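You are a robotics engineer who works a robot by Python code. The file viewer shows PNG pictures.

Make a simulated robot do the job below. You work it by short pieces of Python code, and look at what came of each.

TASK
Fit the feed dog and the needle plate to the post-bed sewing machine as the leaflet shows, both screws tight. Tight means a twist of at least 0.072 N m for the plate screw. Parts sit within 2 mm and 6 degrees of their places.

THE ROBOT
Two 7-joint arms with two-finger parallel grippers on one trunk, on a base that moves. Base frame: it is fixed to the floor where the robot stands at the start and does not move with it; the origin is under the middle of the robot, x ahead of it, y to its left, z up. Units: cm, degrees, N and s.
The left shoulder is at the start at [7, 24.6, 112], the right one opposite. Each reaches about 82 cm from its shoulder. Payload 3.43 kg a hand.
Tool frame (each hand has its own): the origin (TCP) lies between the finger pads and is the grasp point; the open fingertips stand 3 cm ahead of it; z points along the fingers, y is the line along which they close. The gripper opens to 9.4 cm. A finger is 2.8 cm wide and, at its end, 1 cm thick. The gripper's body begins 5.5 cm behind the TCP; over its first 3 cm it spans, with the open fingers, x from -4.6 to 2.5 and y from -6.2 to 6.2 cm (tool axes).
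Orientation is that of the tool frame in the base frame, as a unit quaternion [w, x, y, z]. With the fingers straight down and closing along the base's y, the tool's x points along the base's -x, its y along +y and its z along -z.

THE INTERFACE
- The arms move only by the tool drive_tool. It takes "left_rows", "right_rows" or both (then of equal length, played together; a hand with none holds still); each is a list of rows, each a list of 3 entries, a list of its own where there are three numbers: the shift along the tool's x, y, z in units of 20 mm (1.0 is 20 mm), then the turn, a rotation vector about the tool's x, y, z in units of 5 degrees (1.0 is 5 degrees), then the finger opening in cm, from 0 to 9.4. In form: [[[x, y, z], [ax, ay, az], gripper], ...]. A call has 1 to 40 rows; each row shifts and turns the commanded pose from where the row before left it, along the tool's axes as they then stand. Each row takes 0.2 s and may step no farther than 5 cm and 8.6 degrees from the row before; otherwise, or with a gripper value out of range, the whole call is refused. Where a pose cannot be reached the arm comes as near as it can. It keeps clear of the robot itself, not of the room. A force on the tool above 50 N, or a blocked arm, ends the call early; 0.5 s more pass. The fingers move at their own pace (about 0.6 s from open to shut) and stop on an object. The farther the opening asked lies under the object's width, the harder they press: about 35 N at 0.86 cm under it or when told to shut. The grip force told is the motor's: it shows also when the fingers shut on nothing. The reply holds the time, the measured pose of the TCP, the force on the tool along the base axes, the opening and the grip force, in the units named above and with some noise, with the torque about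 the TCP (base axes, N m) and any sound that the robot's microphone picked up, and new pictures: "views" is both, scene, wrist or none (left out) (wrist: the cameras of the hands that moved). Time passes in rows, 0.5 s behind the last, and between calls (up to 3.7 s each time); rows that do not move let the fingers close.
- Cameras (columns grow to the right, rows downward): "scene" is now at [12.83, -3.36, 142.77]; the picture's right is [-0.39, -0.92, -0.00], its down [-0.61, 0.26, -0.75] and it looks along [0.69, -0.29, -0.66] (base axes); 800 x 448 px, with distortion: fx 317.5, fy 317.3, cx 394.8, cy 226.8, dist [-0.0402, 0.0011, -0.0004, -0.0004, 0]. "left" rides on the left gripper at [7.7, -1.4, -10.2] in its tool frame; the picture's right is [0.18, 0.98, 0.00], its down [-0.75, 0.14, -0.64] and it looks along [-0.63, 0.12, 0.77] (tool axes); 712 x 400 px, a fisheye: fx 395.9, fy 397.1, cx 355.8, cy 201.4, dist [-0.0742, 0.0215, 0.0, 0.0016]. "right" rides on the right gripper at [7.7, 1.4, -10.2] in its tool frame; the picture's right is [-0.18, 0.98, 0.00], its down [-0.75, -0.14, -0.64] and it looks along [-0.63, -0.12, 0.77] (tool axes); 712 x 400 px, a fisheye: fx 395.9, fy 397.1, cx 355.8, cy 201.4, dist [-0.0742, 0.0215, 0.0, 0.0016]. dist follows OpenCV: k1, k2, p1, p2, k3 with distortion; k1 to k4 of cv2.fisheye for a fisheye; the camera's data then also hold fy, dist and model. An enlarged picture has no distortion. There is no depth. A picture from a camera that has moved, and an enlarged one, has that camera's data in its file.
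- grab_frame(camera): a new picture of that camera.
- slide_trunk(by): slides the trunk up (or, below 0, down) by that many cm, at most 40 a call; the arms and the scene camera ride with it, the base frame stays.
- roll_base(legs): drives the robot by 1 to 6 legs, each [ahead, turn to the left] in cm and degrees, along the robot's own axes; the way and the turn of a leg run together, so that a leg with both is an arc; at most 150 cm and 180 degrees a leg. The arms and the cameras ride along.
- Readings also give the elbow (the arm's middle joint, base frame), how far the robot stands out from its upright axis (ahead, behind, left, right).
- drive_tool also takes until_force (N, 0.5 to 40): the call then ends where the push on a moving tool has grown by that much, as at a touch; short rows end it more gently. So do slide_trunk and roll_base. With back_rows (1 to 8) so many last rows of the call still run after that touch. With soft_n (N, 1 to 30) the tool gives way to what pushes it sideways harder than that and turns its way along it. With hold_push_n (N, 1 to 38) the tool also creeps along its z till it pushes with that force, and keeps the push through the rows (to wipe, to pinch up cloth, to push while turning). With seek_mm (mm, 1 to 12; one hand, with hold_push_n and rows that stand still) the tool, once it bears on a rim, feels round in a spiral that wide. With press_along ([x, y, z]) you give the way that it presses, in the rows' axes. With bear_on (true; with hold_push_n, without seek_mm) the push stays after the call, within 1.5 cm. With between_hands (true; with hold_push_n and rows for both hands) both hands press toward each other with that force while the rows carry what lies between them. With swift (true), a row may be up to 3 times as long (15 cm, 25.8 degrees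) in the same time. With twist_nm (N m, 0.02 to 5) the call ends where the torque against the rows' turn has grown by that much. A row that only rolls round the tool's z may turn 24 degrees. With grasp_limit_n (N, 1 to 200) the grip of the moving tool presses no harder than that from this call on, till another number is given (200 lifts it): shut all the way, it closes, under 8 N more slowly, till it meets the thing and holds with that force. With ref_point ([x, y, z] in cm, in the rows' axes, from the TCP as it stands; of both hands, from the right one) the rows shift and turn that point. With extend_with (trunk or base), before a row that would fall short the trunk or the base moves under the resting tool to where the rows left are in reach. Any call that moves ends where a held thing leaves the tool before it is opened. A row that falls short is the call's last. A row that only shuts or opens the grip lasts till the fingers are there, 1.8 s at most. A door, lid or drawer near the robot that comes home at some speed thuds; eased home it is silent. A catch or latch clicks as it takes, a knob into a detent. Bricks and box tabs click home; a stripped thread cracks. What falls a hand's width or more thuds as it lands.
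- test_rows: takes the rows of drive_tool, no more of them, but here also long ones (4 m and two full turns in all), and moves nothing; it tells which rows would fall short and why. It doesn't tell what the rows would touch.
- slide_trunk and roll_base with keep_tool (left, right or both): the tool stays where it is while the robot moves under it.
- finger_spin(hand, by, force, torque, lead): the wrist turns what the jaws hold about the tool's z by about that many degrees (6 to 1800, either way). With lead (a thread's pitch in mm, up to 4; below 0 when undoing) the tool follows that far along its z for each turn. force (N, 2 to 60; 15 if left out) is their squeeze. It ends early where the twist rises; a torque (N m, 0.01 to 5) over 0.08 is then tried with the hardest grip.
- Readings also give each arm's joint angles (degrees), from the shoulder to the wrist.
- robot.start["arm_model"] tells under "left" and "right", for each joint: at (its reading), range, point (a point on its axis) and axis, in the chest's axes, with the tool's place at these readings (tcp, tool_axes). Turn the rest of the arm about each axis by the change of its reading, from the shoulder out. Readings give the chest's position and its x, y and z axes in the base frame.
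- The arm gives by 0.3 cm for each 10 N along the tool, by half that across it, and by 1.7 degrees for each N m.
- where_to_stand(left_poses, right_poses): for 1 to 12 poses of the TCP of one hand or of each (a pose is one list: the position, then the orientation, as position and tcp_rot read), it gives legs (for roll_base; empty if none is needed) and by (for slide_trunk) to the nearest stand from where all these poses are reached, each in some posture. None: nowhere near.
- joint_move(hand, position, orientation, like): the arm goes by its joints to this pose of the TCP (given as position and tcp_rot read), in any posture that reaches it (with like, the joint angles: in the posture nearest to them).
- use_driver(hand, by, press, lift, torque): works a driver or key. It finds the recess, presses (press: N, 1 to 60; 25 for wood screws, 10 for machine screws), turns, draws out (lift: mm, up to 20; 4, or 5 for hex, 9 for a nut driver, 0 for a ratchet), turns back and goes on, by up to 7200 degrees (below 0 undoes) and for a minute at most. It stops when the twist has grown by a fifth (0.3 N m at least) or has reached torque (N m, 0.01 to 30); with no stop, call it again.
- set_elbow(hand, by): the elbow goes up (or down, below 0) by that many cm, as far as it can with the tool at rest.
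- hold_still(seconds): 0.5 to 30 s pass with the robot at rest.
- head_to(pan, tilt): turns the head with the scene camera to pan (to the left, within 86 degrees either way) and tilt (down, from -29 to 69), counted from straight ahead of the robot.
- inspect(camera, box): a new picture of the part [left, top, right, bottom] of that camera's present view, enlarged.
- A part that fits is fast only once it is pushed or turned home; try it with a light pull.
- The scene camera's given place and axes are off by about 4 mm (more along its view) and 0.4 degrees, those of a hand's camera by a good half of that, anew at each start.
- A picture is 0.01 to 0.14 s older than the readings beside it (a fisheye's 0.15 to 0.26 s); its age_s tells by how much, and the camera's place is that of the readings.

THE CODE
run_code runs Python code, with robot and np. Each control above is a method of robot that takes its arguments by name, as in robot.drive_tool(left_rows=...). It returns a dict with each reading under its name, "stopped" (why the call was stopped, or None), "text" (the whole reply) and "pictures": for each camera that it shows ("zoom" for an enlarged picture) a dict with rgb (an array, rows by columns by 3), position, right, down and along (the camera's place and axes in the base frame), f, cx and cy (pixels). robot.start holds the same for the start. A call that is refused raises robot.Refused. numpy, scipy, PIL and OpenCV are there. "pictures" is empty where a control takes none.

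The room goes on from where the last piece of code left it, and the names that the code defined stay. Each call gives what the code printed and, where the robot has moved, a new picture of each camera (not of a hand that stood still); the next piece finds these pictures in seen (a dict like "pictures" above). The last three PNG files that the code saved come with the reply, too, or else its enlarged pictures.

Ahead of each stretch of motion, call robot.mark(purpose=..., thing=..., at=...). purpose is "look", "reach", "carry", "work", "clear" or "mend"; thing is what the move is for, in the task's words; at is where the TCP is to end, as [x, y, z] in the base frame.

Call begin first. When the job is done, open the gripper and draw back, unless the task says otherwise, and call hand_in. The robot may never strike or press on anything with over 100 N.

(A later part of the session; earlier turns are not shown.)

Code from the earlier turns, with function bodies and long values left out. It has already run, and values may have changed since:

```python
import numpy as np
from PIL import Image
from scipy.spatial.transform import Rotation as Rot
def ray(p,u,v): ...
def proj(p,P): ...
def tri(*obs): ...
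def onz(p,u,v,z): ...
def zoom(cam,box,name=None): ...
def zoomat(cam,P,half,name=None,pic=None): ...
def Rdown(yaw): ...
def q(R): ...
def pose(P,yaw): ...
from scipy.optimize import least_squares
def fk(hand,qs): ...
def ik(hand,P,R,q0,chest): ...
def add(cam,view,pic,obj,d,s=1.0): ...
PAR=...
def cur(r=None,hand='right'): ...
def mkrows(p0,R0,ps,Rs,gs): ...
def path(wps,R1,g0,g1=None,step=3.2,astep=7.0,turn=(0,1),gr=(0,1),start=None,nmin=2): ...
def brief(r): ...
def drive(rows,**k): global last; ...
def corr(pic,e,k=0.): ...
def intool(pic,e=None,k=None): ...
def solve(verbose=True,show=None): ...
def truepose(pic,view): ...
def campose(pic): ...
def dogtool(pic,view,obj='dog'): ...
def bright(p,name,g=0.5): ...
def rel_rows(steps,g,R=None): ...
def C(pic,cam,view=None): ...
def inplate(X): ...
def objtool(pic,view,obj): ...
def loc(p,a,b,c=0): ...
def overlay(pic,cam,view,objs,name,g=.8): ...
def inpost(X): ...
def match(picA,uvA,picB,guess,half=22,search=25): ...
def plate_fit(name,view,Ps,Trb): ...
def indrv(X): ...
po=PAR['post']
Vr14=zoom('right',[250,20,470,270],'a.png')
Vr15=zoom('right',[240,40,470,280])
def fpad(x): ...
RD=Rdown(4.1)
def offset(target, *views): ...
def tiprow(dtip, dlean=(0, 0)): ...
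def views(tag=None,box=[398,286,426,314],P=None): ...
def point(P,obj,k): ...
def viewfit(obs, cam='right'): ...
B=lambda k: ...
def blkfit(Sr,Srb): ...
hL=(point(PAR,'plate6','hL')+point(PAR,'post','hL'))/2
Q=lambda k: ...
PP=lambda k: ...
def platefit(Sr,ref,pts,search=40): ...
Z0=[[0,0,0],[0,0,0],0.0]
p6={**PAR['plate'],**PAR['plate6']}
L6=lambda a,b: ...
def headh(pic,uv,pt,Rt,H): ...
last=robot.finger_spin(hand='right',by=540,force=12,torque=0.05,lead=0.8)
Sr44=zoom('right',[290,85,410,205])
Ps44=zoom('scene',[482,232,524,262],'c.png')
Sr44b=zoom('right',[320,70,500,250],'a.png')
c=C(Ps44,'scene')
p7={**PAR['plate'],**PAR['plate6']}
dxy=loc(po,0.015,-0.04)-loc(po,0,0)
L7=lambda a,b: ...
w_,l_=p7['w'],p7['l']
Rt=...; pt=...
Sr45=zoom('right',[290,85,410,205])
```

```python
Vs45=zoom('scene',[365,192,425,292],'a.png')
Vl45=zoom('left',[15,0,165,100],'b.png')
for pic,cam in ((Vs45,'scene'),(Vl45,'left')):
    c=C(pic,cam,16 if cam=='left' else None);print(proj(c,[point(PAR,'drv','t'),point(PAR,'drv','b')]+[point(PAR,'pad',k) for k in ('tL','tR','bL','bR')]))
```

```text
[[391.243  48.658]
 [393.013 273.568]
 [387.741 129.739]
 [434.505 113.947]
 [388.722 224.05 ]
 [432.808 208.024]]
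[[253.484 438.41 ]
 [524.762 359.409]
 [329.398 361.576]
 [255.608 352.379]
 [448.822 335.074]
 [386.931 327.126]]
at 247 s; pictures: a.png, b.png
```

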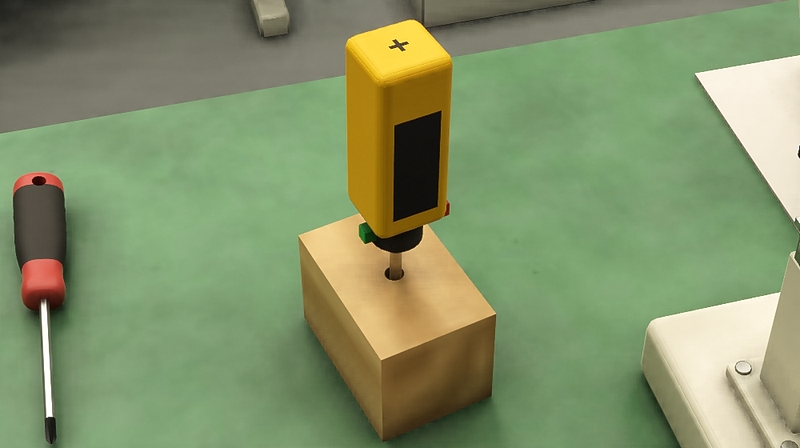

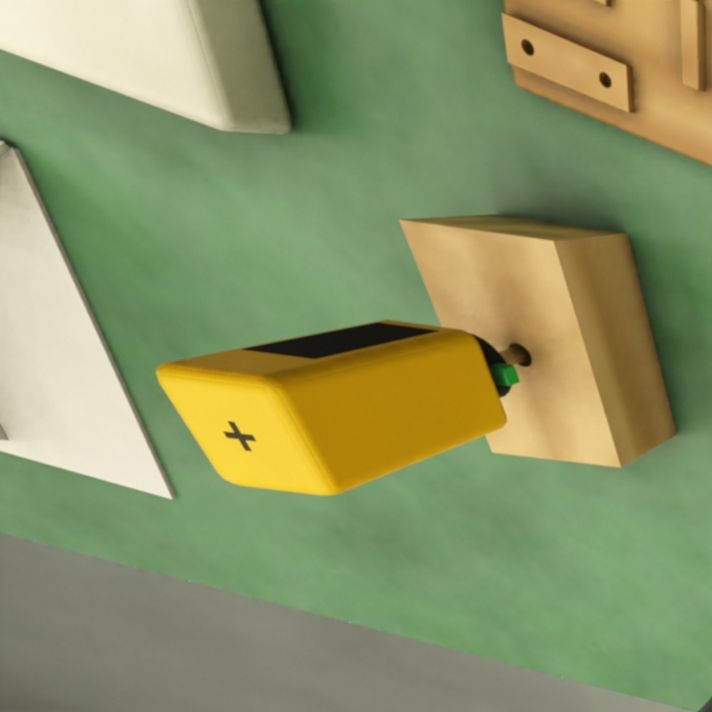

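```python
o=offset(point(PAR,'drv','t'),(Vs45,'scene',(391.2,48.7),(399,45)),(Vl45,'left',(249,434),(239,436)))
tgt=np.array([PAR['drv']['x']+o[0]*.8,PAR['drv']['y']+o[1]*.85,97.0])
p0=np.array([67.59,-40.27,98.15]);R0=cur()[1]
rows1=rel_rows([[0,0,0],[0,0,0.1],[0,0,.8],[0,0,1.4]],[1.6,2.1,2.3,2.6])
rows2=path([[70.5,-37,105],[79,-28.3,107.5],[tgt[0]-.1,tgt[1]-.1,104.5],tgt],RD,2.6,7.0,turn=(0,.78),gr=(0,.5),start=(p0+[0,0,2.3],R0),step=3.0,astep=8.4)
print(tgt,len(rows2),robot.test_rows(right_rows=rows1+rows2)['text'])
p,R=p0+[0,0,2.3],R0
for rw in rows2:
    p=p+R.apply(np.array(rw[0])*2);R=R*Rot.from_rotvec(np.radians(np.array(rw[1])*5));y=R.apply([0,1,0]);print(p,round(np.degrees(np.arctan2(-y[0],y[1]))),round(rw[2],1))
```

```text
scene target predicted [391.243  48.658] seen (391.2, 48.7)
left target predicted [243.171 431.256] seen (249, 434)
offset [ 0.185 -0.481 -0.076] res [-0.159  0.417 -0.204  0.225]
[ 83.194 -24.835  97.   ] 28 every row is in reach
[ 67.82  -40.    100.976] -132 2.8
[ 68.11  -39.663 101.611] -128 3.0
[ 68.462 -39.258 102.33 ] -123 3.2
[ 68.88  -38.786 103.094] -118 3.4
[ 69.366 -38.244 103.85 ] -112 3.7
[ 69.923 -37.629 104.525] -106 4.0
[ 70.554 -36.941 105.034] -99 4.3
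[ 71.279 -36.155 105.447] -93 4.7
[ 72.105 -35.262 105.855] -85 5.1
[ 73.021 -34.282 106.245] -78 5.4
[ 74.009 -33.237 106.603] -70 5.8
[ 75.049 -32.154 106.918] -62 6.2
[ 76.118 -31.065 107.176] -54 6.6
[ 77.191 -30.002 107.364] -46 7.0
[ 78.24  -28.998 107.474] -38 7.0
[ 79.257 -28.072 107.483] -30 7.0
[ 80.458 -27.056 107.112] -22 7.0
[ 81.681 -26.062 106.398] -14 7.0
[ 82.635 -25.302 105.514] -6 7.0
[ 83.082 -24.945 104.617] 1 7.0
[ 83.121 -24.908 103.727] 4 7.0
[ 83.146 -24.883 102.734] 4 7.0
[ 83.164 -24.865 101.684] 4 7.0
[ 83.177 -24.852 100.619] 4 7.0
[ 83.186 -24.843  99.582] 4 7.0
[ 83.191 -24.838  98.611] 4 7.0
[ 83.193 -24.836  97.74 ] 4 7.0
[ 83.194 -24.835  97.   ] 4 7.0
at 247 s; pictures: scene
```

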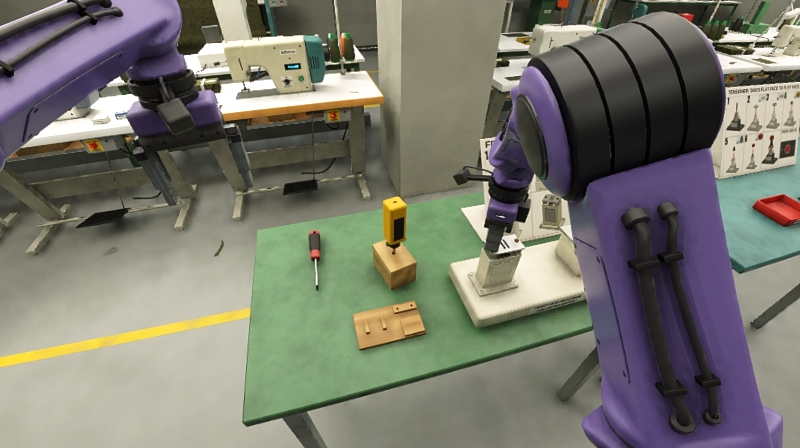

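```python
robot.mark(purpose='reach',thing='electric driver',at=tgt.tolist())
drive(rows1+rows2+[[[0,0,0],[0,0,0],7.0]]*1)
Vr46=zoom('right',[250,20,470,270],'a.png')
Ps46=zoom('scene',[482,232,524,262],'c.png')
```

```text
t 254.2 p [ 83.39 -24.85  97.09] yaw 3.90 lean [-0.229 -0.008] F [-0.3, -0.6, 0.4] T [0.02, -0.02, -0.01] w 6.98 g 0.0 stop None
   right_joint angles: [127.8, 2.7, 3.8, 62.3, 16.9, -77.7, 20.3] | right joints allow a turn about the tool's z of: [170.0, -220.0]
at 254 s; pictures: scene, right, a.png, c.png
```

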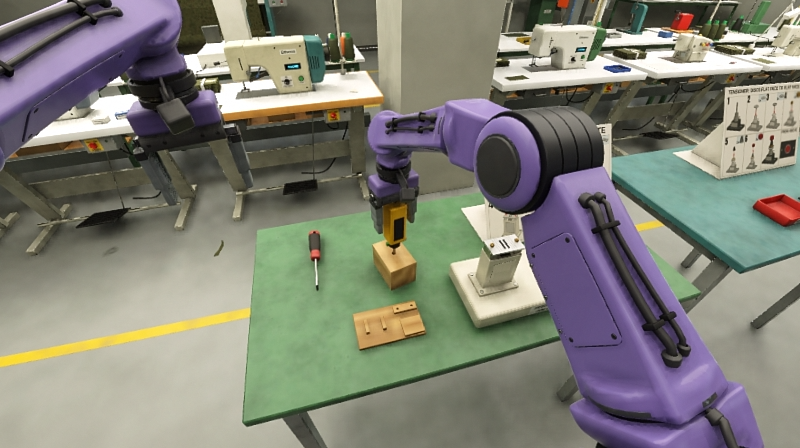

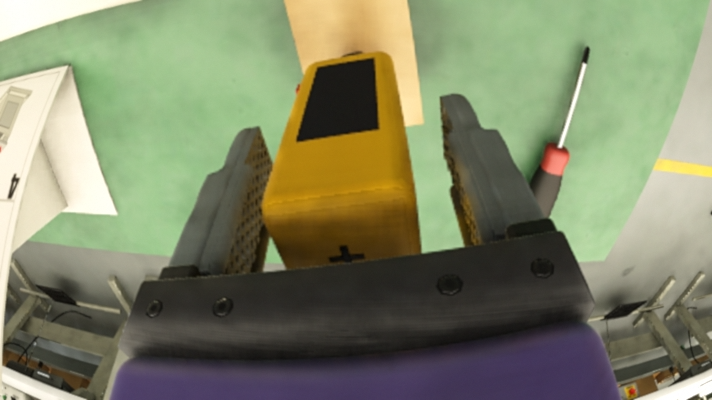

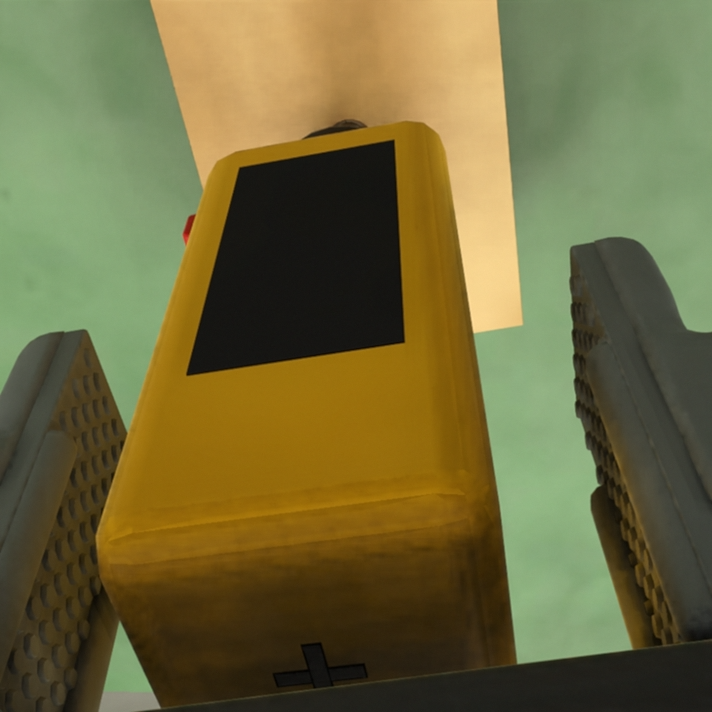

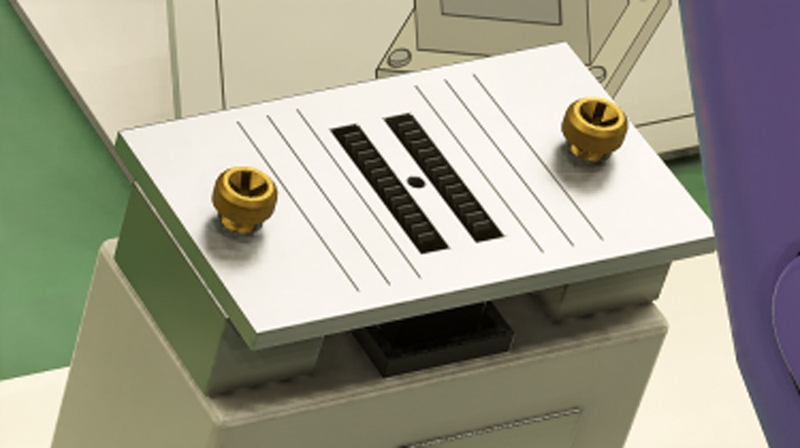

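```python
def padpose(pic,uvs):
    ct=intool(pic);pd=PAR['pad']
    def f(x):
        R=Rot.from_rotvec(x[3:]);o=[]
        for (b,z),uv in zip(((1,pd['zb']),(-1,pd['zb']),(1,pd['zt']),(-1,pd['zt'])),uvs):
            o+=list(proj(ct,x[:3]+R.apply([pd['a'],b*pd['b'],96.9-z]))[0]-uv)
        return o
    s=least_squares(f,np.zeros(6));print('axis point',s.x[:3],'rot',np.degrees(s.x[3:]),'tip',s.x[:3]+Rot.from_rotvec(s.x[3:]).apply([0,0,18.5]),np.round(s.fun,1));return s.x
padpose(Vr14,[(387,158),(230,185),(401,365),(178,399)])
padpose(Vr15,[(414,97),(248,127),(440,318),(202,355)])
x=padpose(Vr46,[(395,140),(240,168),(405,342),(187,376)])
```

```text
axis point [ 0.073 -0.139 -0.084] rot [-0.414 -0.153  0.085] tip [ 0.023 -0.005 18.415] [ 0.1 -0.3 -0.1  0.3 -0.   0.2  0.  -0.2]
axis point [ 0.039  0.056 -0.149] rot [ 0.199 -0.037  0.058] tip [ 0.027 -0.008 18.351] [ 0.5  0.  -0.5  0.  -0.2 -0.   0.2  0. ]
axis point [ 0.142 -0.036  0.311] rot [-1.219  0.337 -0.489] tip [ 0.252  0.357 18.806] [ 0.1 -0.1 -0.1  0.2 -0.   0.1  0.  -0.1]
at 254 s; pictures: none, as the robot has not moved
```

```python
drive([[[0.09,0.125,0.08],[0,0,0],5.6],Z0,Z0],grasp_limit_n=200)
if 4.3<last['right_width']<4.9:
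    Vr47=zoom('right',[240,40,470,280],'a.png')
    p0=np.array([83.15,-24.58,96.88]);R0=cur()[1]
    hRt=np.array([*PP('hR')[:2],p7['z']+0.70]);hLt=np.array([*PP('hL')[:2],p7['z']+0.76])
    rows1=rel_rows([[0,0,.6],[0,0,1.4],[0,0,2],[0,0,2.4],[0,0,2.6]],0)
    tgt=hLt+[0,0,1.0+18.45]
    rows2=path([[82.3,-25.4,111],[77,-31,117],[69.5,-38.3,117.6],tgt],RD,0,0,start=(p0+[0,0,9],R0),step=2.8)
    print(tgt,len(rows2),robot.test_rows(right_rows=rows1+rows2)['text'])
```

```text
t 255.1 p [ 83.05 -24.67  97.02] yaw 4.13 lean [ 0.127 -0.34 ] F [1.1, -0.4, 2.3] T [-0.08, -0.06, 0.05] w 4.63 g 34.7 stop None
   right_mean force: [0.8, -0.33, 2.74] | right_joint angles: [128.5, 2.4, 3.7, 63.7, 16.4, -76.5, 20.0] | right joints allow a turn about the tool's z of: [170.0, -220.0]
[ 67.564 -40.292 115.196] 15 every row is in reach
at 255 s; pictures: scene, right, a.png
```

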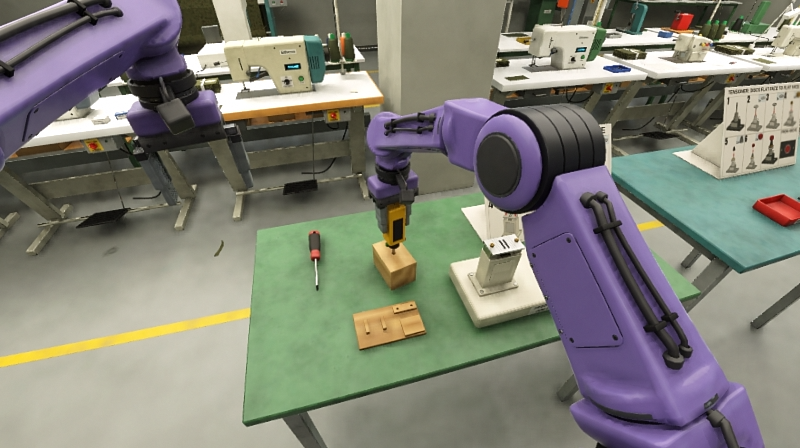

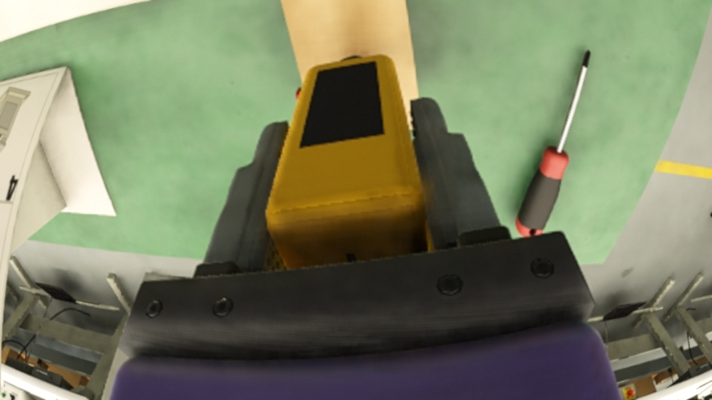

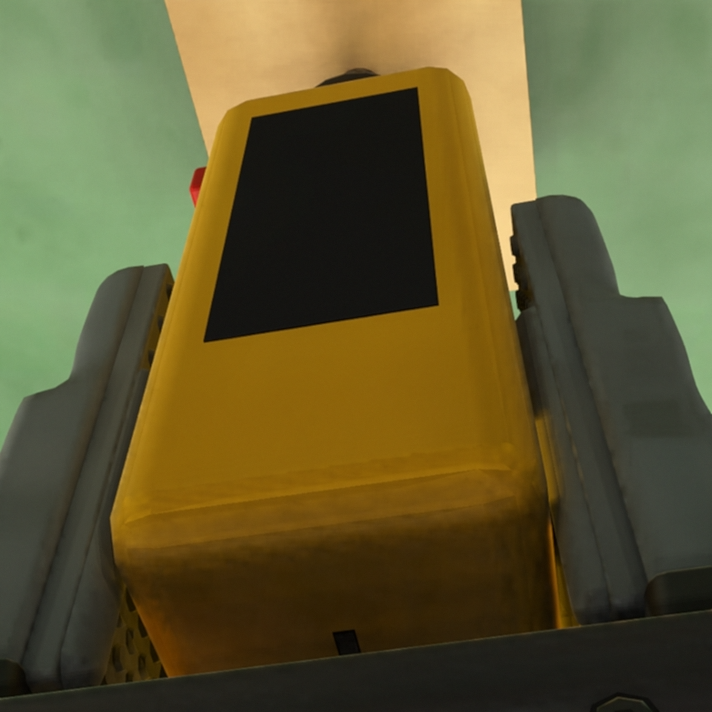

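```python
x=padpose(Vr47,[(418,87),(252,117),(439,305),(204,342)])
x0=padpose(Vr15,[(414,97),(248,127),(440,318),(202,355)])
tp=lambda x:x[:3]+Rot.from_rotvec(x[3:]).apply([0,0,18.5])
TIP=np.array([-0.05,-0.04,18.37])+tp(x)-tp(x0);print(TIP)
tgt=hLt+[0,0,0.85]-RD.apply(TIP)
p0=np.array([83.07,-24.6,96.92])
rows2=path([[82.3,-25.4,111],[77,-31,117],[69.5,-38.3,117.6],tgt],RD,0,0,start=(p0+[0,0,9],Rot.concatenate([R0,RD]).mean()),step=2.8)
robot.mark(purpose='carry',thing='electric driver',at=tgt.tolist())
drive(rows1+rows2+[Z0,Z0])
Vr48=zoom('right',[320,0,390,70],'a.png')
Ps48=zoom('scene',[478,222,524,262],'b.png')
Vr48b=zoom('right',[240,40,470,280],'c.png')
```

```text
axis point [0.089 0.082 0.043] rot [-0.368  0.192 -0.232] tip [ 0.151  0.201 18.543] [ 0.  -0.1 -0.   0.1  0.   0.1  0.  -0.1]
axis point [ 0.039  0.056 -0.149] rot [ 0.199 -0.037  0.058] tip [ 0.027 -0.008 18.351] [ 0.5  0.  -0.5  0.  -0.2 -0.   0.2  0. ]
[ 0.074  0.169 18.562]
t 259.7 p [ 67.46 -40.58 115.04] yaw 4.13 lean [0.213 0.466] F [-0.5, -0.1, -3.0] T [0.02, -0.01, 0.01] w 4.64 g 34.8 stop None
   right_mean force: [0.31, -0.4, -3.46] | right_joint angles: [169.9, 19.4, -8.7, 88.7, 10.8, -93.5, 15.0] | right joints allow a turn about the tool's z of: [190.0, -260.0]
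at 260 s; pictures: scene, right, a.png, b.png, c.png
```

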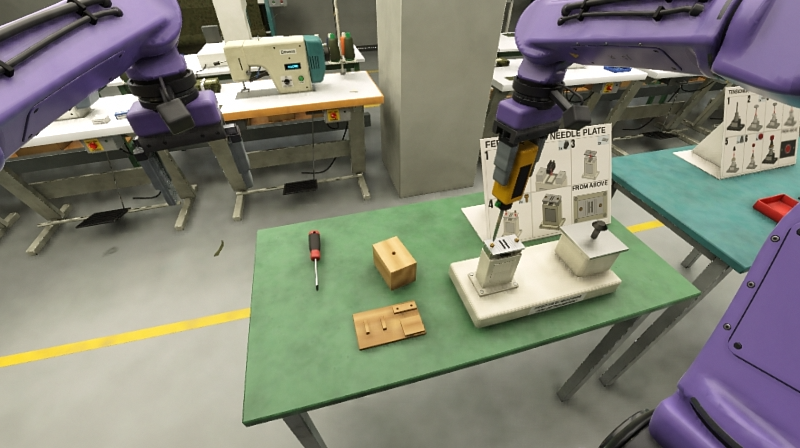

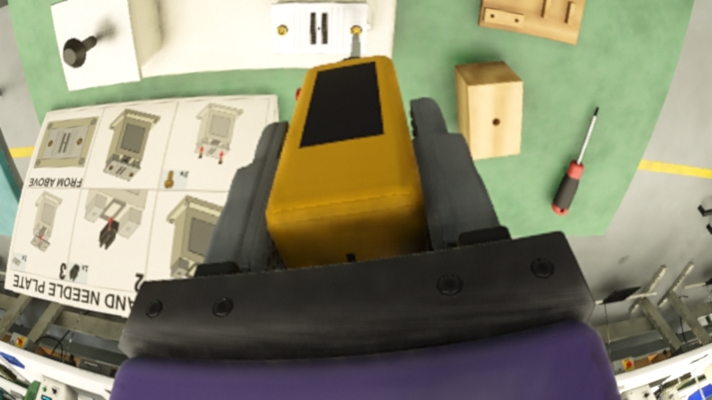

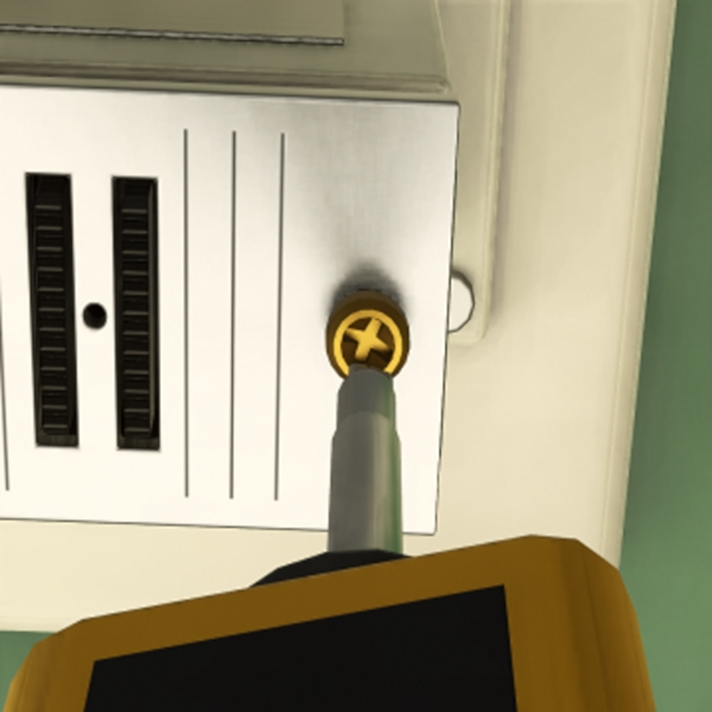

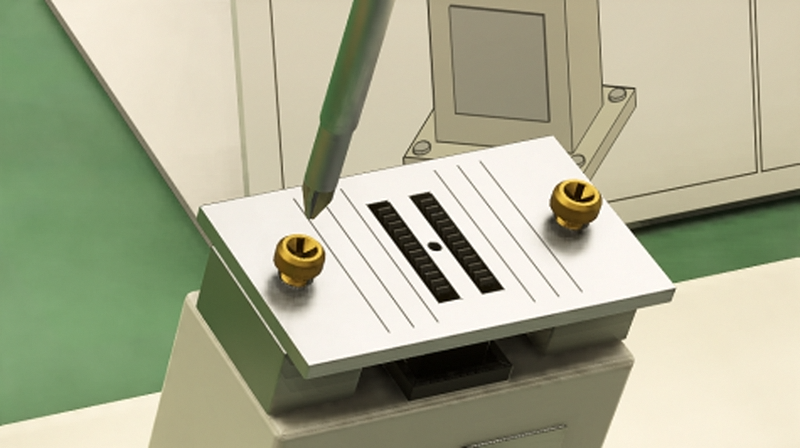

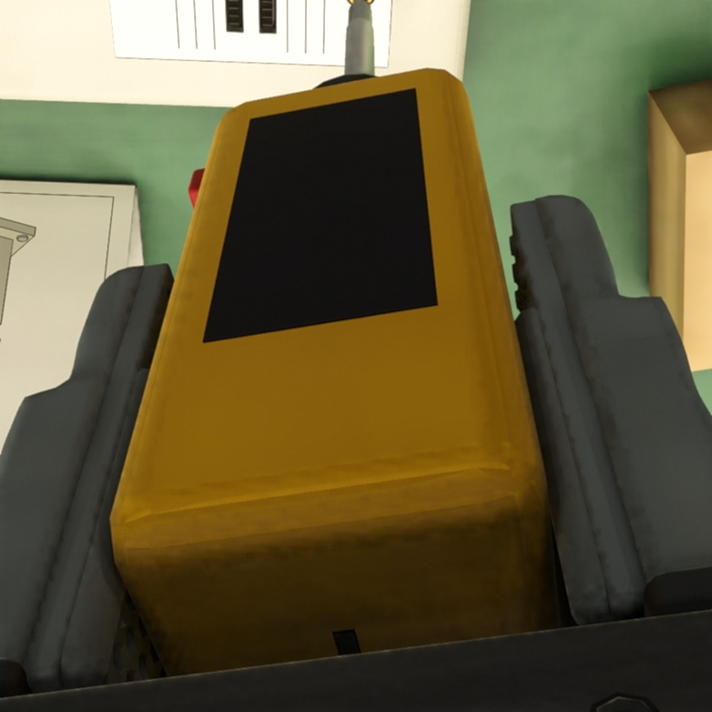

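```python
print(proj(intool(Vr48),TIP))
o=offset(hLt,(Vr48,'right',(367.5,345),(366,376)),(Ps48,'scene',(300,247),(312,216.5)))
print(robot.test_rows(right_rows=rel_rows([hRt-hLt+[0,0,1.0],[0,0,-2.5]],0))['text'])
```

```text
[[370.447 362.354]]
right target predicted [360.735 349.486] seen (367.5, 345)
scene target predicted [303.583 247.847] seen (300, 247)
offset [ 0.068 -0.045  0.786] res [-1.59  -1.94  -3.762 -2.499]
every row is in reach
at 260 s; pictures: scene
```

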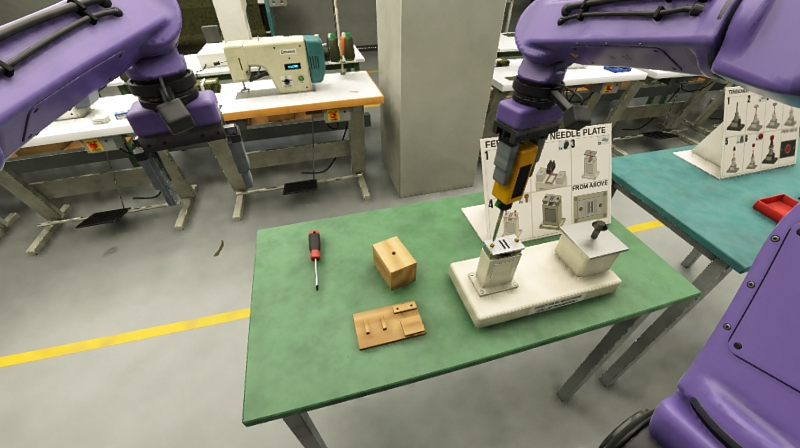

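```python
robot.mark(purpose='work',thing='second plate screw',at=[67.46,-40.55,113.6])
last=robot.use_driver(hand='right',by=2520,press=12,lift=4,torque=0.15);brief(last)
Vr49=zoom('right',[320,0,390,70],'a.png')
Ps49=zoom('scene',[478,222,524,262],'b.png')
```

```text
t 306.9 p [ 68.28 -40.26 112.98] yaw 5.27 lean [-0.218 -0.239] F [0.3, -0.1, -5.1] T [0.03, -0.06, 0.18] w 4.65 g 35.1 stop the bit has left its recess
   right_joint angles: [167.7, 17.4, -9.9, 90.1, 10.8, -89.1, 11.3] | turned: 0.0 | stopped: the bit has left its recess
at 307 s; pictures: scene, right, a.png, b.png
```

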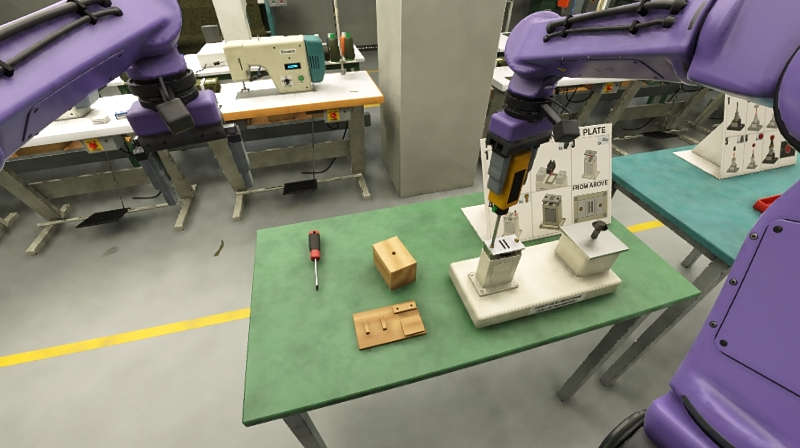

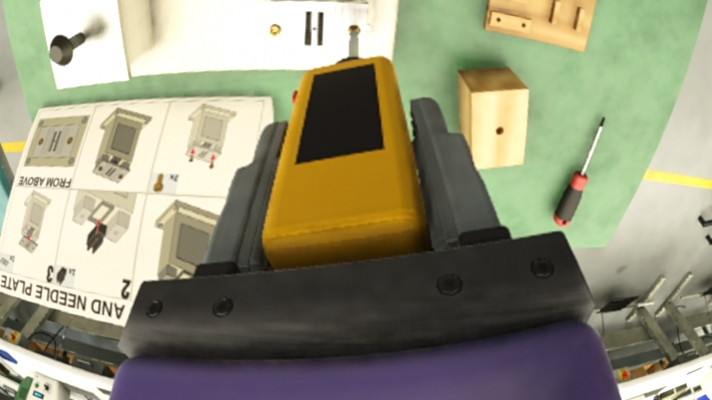

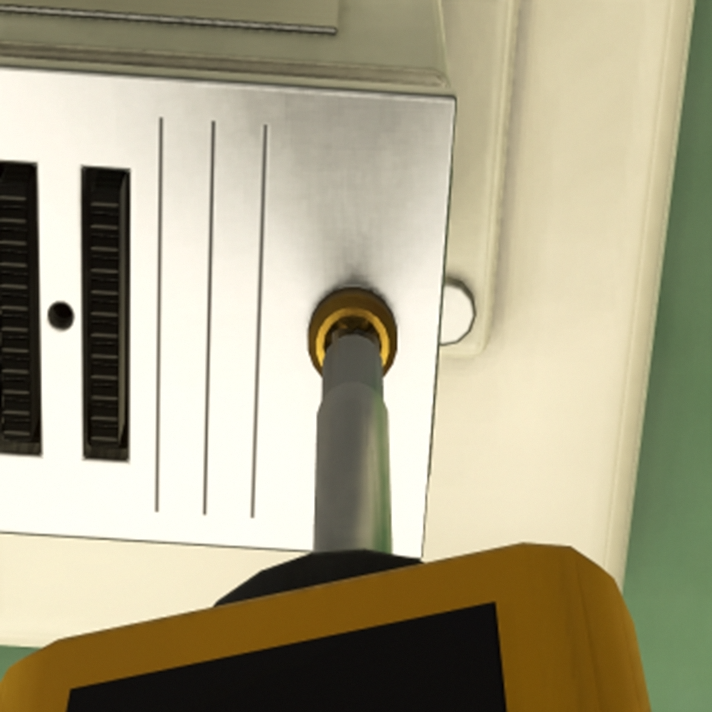

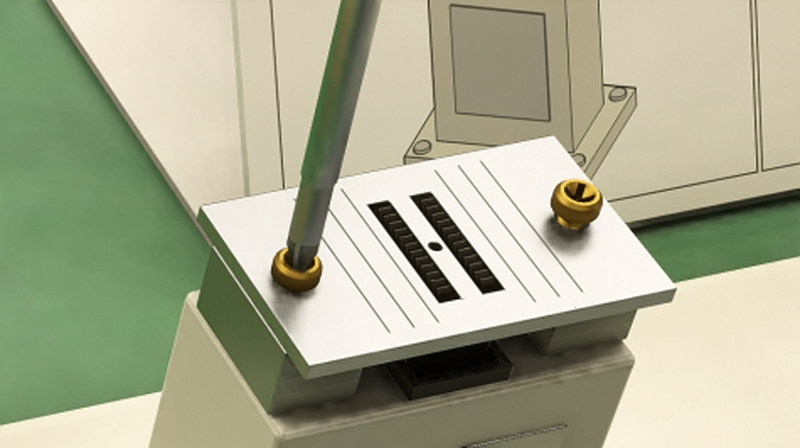

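```python
print(last['text'])
Vr49b=zoom('right',[240,40,470,280],'c.png')
Ps49b=zoom('scene',[486,238,502,254]);u,v=proj(C(Ps49b,'scene'),hLt)[0]
Image.fromarray(Ps49b['rgb']).crop((int(u)-90,int(v)-90,int(u)+90,int(v)+90)).resize((900,900),Image.LANCZOS).save('a.png')
Vs49=zoom('scene',[470,110,570,260],'b.png')
```

```text
t: 306.9
left_position: [78.6, 6.28, 118.55]
left_tcp_rot: [0.0, -0.001, 1.0, 0.0]
left_contact_force: [0.2, 0.0, 0.2]
left_ft_torque: [0.03, 0.02, 0.05]
left_width: 9.41
left_grip_force: 0.0
left_joint angles: [136.9, -6.4, 31.5, 42.3, 23.6, -119.2, 66.2]
left_elbow: [48.32, 19.64, 131.26]
right_position: [68.28, -40.26, 112.98]
right_tcp_rot: [-0.002, -0.046, 0.999, -0.002]
right_contact_force: [0.3, -0.1, -5.1]
right_ft_torque: [0.03, -0.06, 0.18]
right_width: 4.65
right_grip_force: 35.1
right_joint angles: [167.7, 17.4, -9.9, 90.1, 10.8, -89.1, 11.3]
right_elbow: [35.76, -34.06, 137.95]
trunk travel left (down, up): [-69.8, 14.2]
robot x, y, heading: [19.89, -0.1, -0.1]
stands out: [64.2, 27.2, 30.9, 45.7]
chest position: [20.1, -0.08, 111.75]
chest axes: [[1.0, 0.0, -0.0008], [0.0, 1.0, 0.0005], [0.0008, -0.0005, 1.0]]
head pan, tilt: [-23.2, 41.5]
turned: 0.0
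stopped: the bit has left its recess
at 307 s; pictures: c.png, a.png, b.png
```

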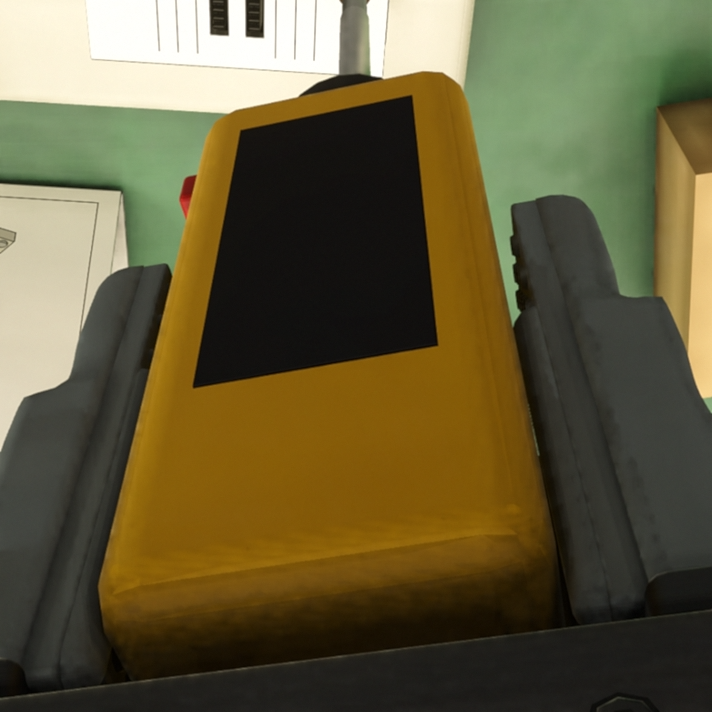

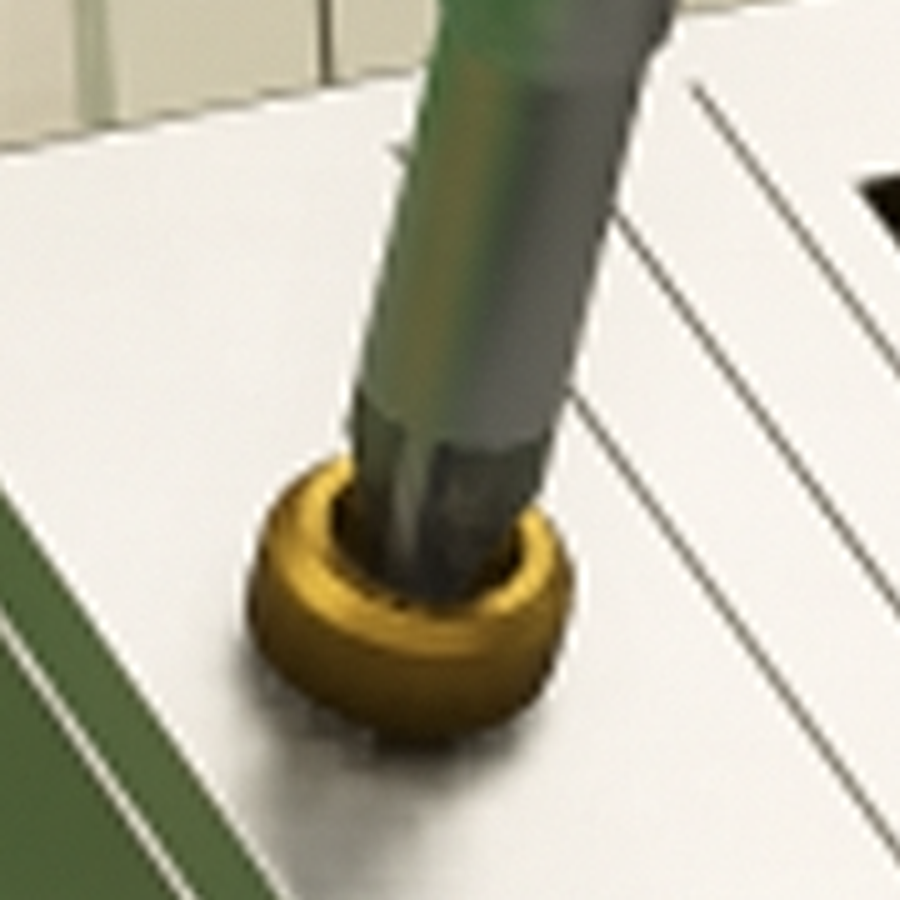

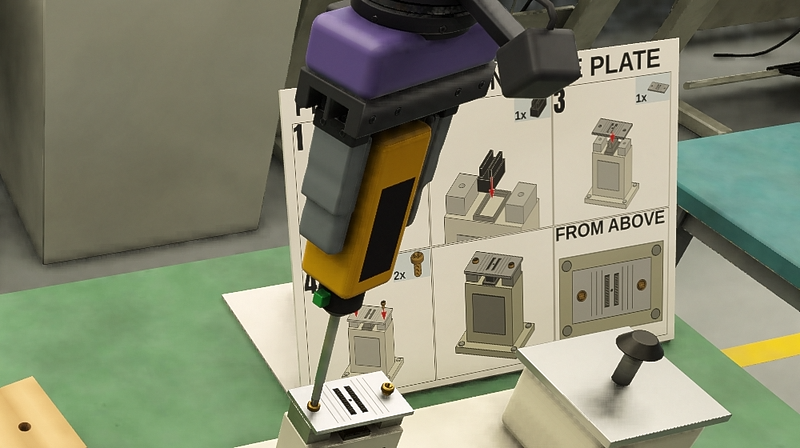

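```python
x=padpose(Vr49b,[(412,96),(241,130),(438,345),(193,387)])
TIP=np.array([-0.05,-0.04,18.37])+tp(x)-tp(x0);print(TIP)
p,R=cur();print('tip',p+R.apply(TIP),'screw',PP('hL'),p7['z'])
AX=Rot.from_rotvec(x[3:]).apply([0,0,1]);print('driver lean',np.degrees(R.apply(AX)[:2]))
c=C(Ps49,'scene');print(onz(c,297,262,p7['z']+0.4)-PP('hL'),onz(c,576,192,p7['z']+0.7)-PP('hR'))
last=robot.hold_still(seconds=0.5);brief(last)
```

```text
axis point [ 0.052  0.059 -0.62 ] rot [-0.076  1.826 -1.246] tip [ 0.642  0.077 17.87 ] [ 0.4 -0.2 -0.4  0.3 -0.1  0.2  0.2 -0.2]
[ 0.565  0.045 17.889]
tip [ 67.645 -40.341  95.093] screw [ 67.564 -40.292  94.621] 94.98568168442833
driver lean [-2.042 -0.351]
[-0.003  0.057  0.765] [0.061 0.035 1.065]
t 307.4 p [ 68.28 -40.16 113.08] yaw 4.93 lean [-0.105 -0.234] F [1.2, -0.1, -3.2] T [0.04, -0.22, 0.03] w 4.65 g 35.2 stop None
   right_mean force: [0.23, 0.22, -3.46] | right_joint angles: [167.6, 17.3, -9.9, 90.0, 11.0, -89.2, 11.6]
at 308 s; pictures: scene
```

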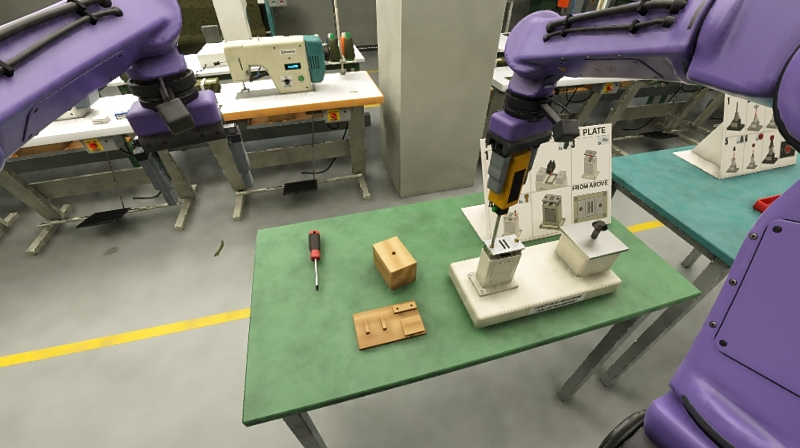

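```python
p0,R0=cur()
def align(R,ax):
    a=R.apply(ax);b=np.array([0,0,-1.]);v=np.cross(a,b);return Rot.from_rotvec(v/np.linalg.norm(v)*np.arcsin(np.linalg.norm(v)))*R
RV=align(RD,AX);print(np.degrees(RV.apply([0,0,1])[:2]))
tip0=np.array([*PP('hL')[:2],95.12]);p0=tip0-R0.apply(TIP);print(p0,cur()[0])
tgt=hRt+[0,0,0.65]-RV.apply(TIP)
rows1=rel_rows([[0,0,.35],[0,0,.6]],0)
pm=p0+[0,0,.95]
rows2=path([pm*.8+tgt*.2+[0,0,.75],pm*.25+tgt*.75+[0,0,.7],tgt],RV,0,0,start=(pm,R0),step=1.6)
print(tgt,len(rows2),robot.test_rows(right_rows=rows1+rows2)['text'])
robot.mark(purpose='reach',thing='plate screw',at=tgt.tolist())
drive(rows1+rows2+[Z0,Z0])
Vr50=zoom('right',[320,0,390,70],'a.png')
Ps50=zoom('scene',[482,222,528,262],'b.png')
Vr50b=zoom('right',[240,40,470,280],'c.png')
```

```text
[1.825 0.075]
[ 68.163 -40.215 113.008] [ 68.28 -40.16 113.08]
[ 66.695 -46.066 114.234] 6 every row is in reach
t 309.8 p [ 66.72 -46.19 114.26] yaw 4.59 lean [1.713 0.183] F [-0.4, -0.1, -3.0] T [0.02, 0.0, -0.03] w 4.65 g 34.7 stop None
   right_mean force: [0.31, -0.38, -3.27] | right_joint angles: [169.6, 20.4, -16.7, 86.4, 11.2, -90.8, 5.0] | right joints allow a turn about the tool's z of: [200.0, -170.0]
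at 310 s; pictures: scene, right, a.png, b.png, c.png
```

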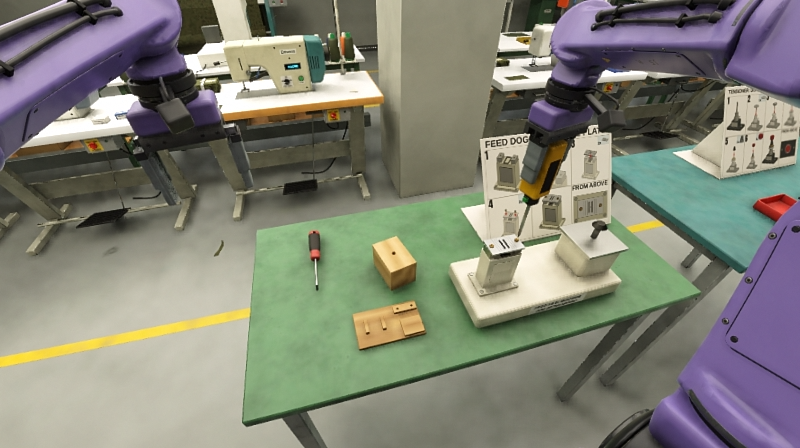

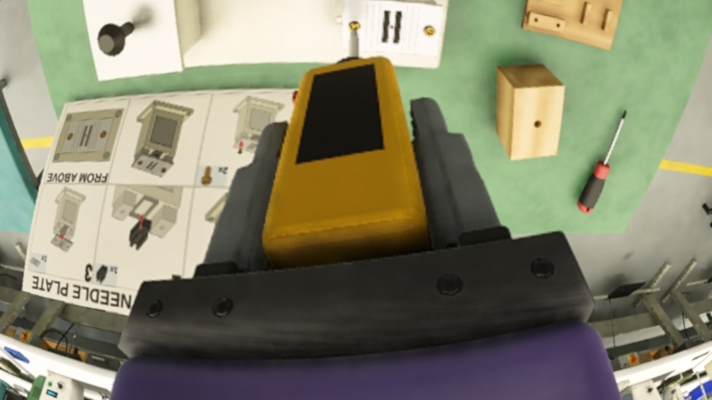

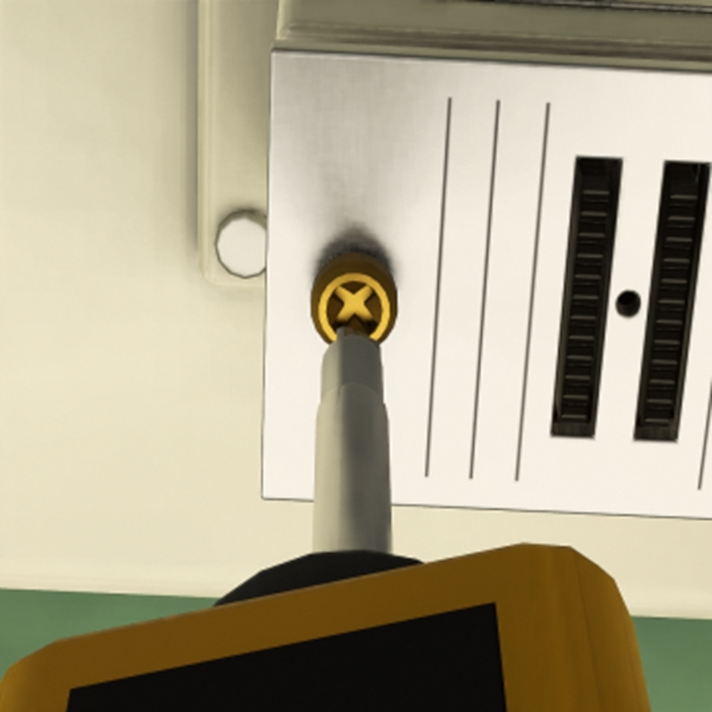

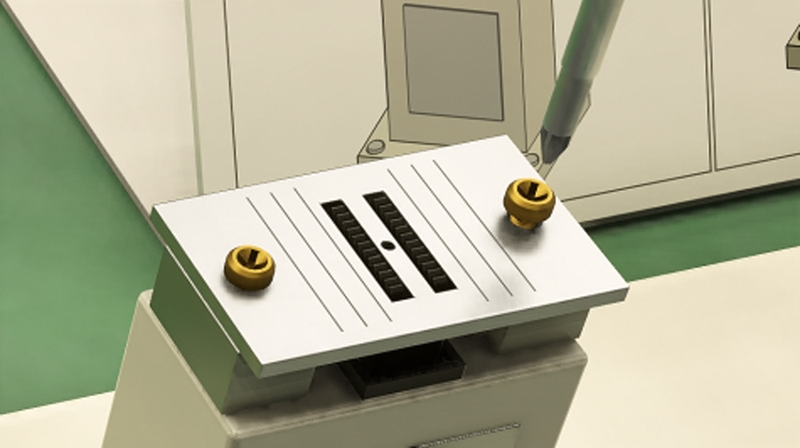

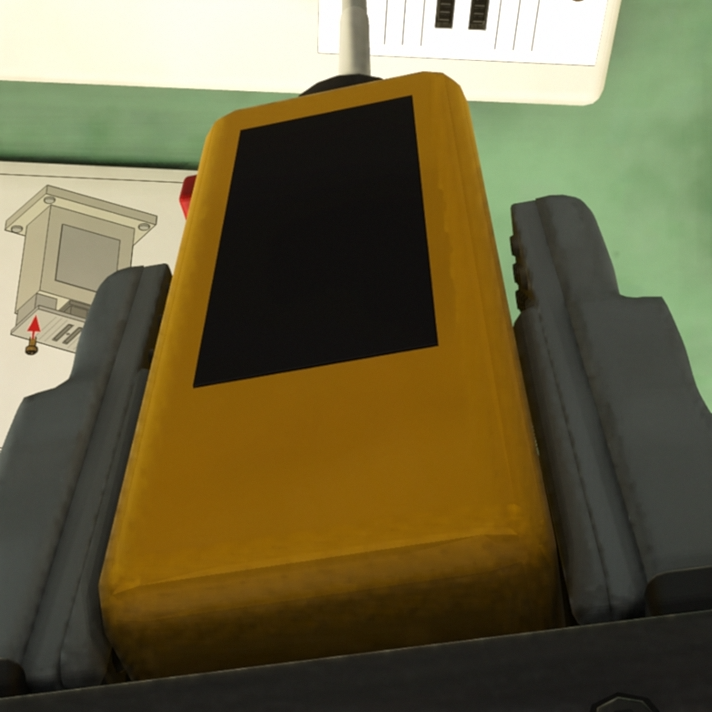

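```python
o=offset(hRt,(Vr50,'right',(353.5,308),(352,334)),(Ps50,'scene',(530,191),(548,163)))
dz=o[2]
rows=rel_rows([[-o[0],-o[1],-dz*.4],[0,0,-dz*.35],[0,0,-dz*.25]]+[[0,0,-.08]]*6,0)
robot.mark(purpose='work',thing='plate screw',at=[66.7,-46.1,113.0])
drive(rows+[Z0],until_force=3)
def look(name='a.png',P=hRt):
    a=zoom('scene',[482,222,528,262]);b=zoom('right',[320,0,390,70])
    im=Image.new('RGB',(1400,800));u,v=proj(C(a,'scene'),P)[0]
    im.paste(Image.fromarray(a['rgb']).crop((int(u)-70,int(v)-80,int(u)+70,int(v)+80)).resize((700,800),Image.LANCZOS),(0,0))
    im.paste(Image.fromarray(b['rgb']).crop((282,260,422,420)).resize((700,800),Image.LANCZOS),(700,0));im.save(name);return a,b
Ps51,Vr51=look()
```

```text
right target predicted [358.429 312.906] seen (353.5, 308)
scene target predicted [532.137 192.711] seen (530, 191)
offset [-0.026 -0.033  0.841] res [-1.679 -2.529 -4.503 -3.629]
t 312.1 p [ 66.91 -46.14 113.32] yaw 4.47 lean [1.713 0.182] F [0.3, -1.3, -1.8] T [-0.03, -0.02, 0.05] w 4.65 g 34.8 stop stopped in row 9 (right hand): the force on the tool changed by as much as was asked; the commanded pose now lies on the row's line, as far along as the tool got
   right_joint angles: [169.4, 20.5, -16.9, 87.7, 10.3, -88.8, 4.4] | right joints allow a turn about the tool's z of: [200.0, -170.0] | stopped in row 9 (right hand): the force on the tool changed by as much as was asked; the commanded pose now lies on the row's line, as far along as the tool got
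at 312 s; pictures: scene, right, a.png
```

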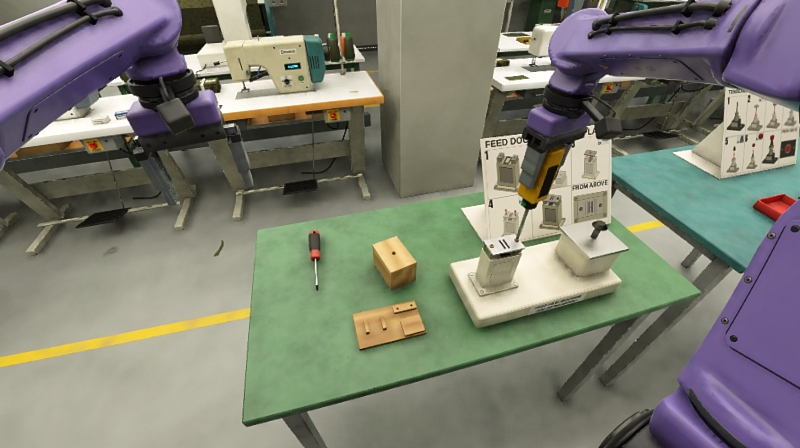

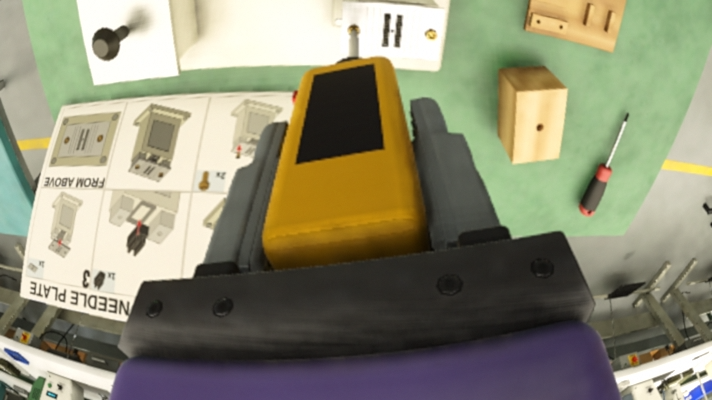

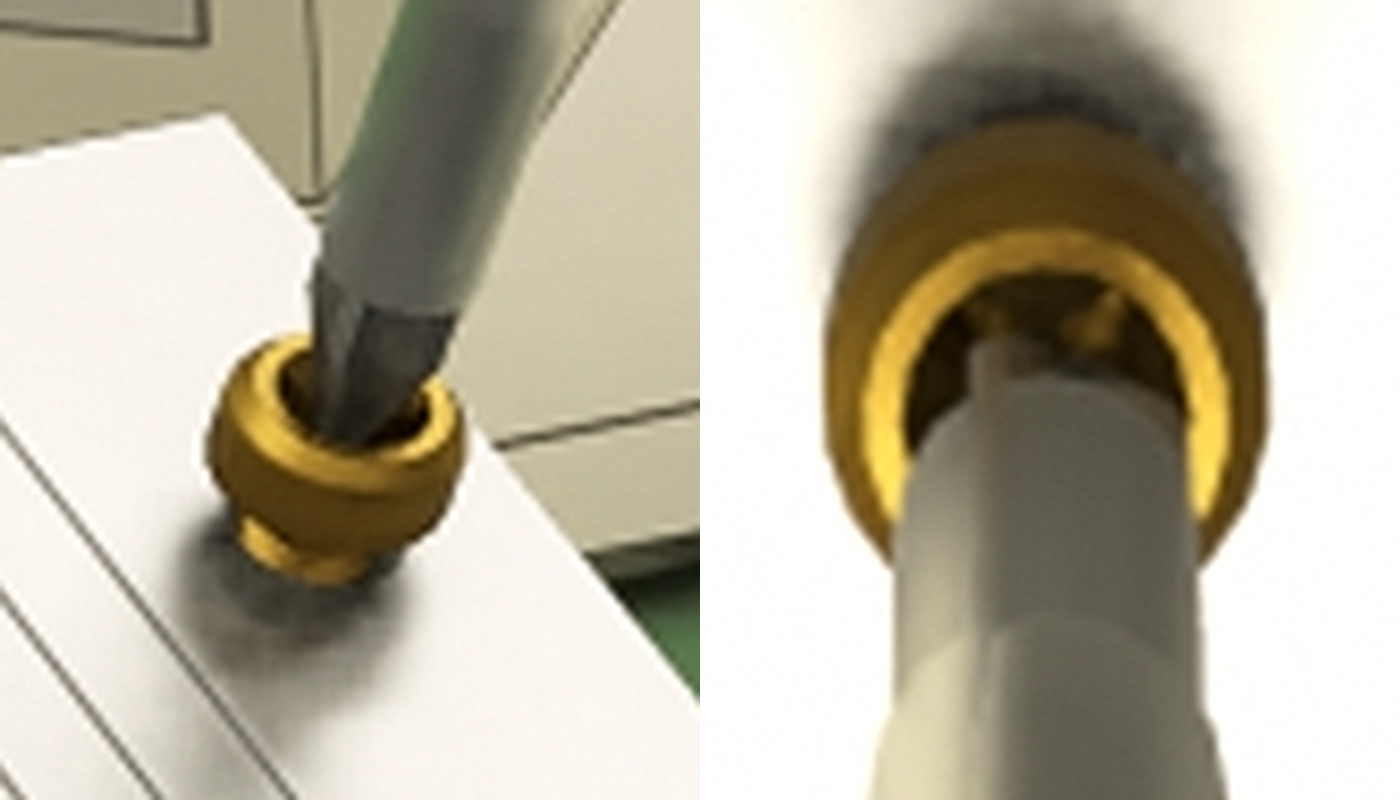

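```python
drive([Z0]*10,hold_push_n=11,press_along=AX.tolist())
Ps52,Vr52=look()
```

```text
t 314.2 p [ 66.78 -46.11 113.27] yaw 4.47 lean [ 1.837 -0.043] F [0.8, -0.8, 7.0] T [-0.11, 0.02, 0.0] w 4.65 g 34.3 stop None
   right_mean force: [-0.33, -0.4, 5.5] | right_joint angles: [169.3, 20.4, -16.9, 88.0, 9.9, -88.1, 4.2] | right joints allow a turn about the tool's z of: [200.0, -170.0]
at 315 s; pictures: scene, a.png
```

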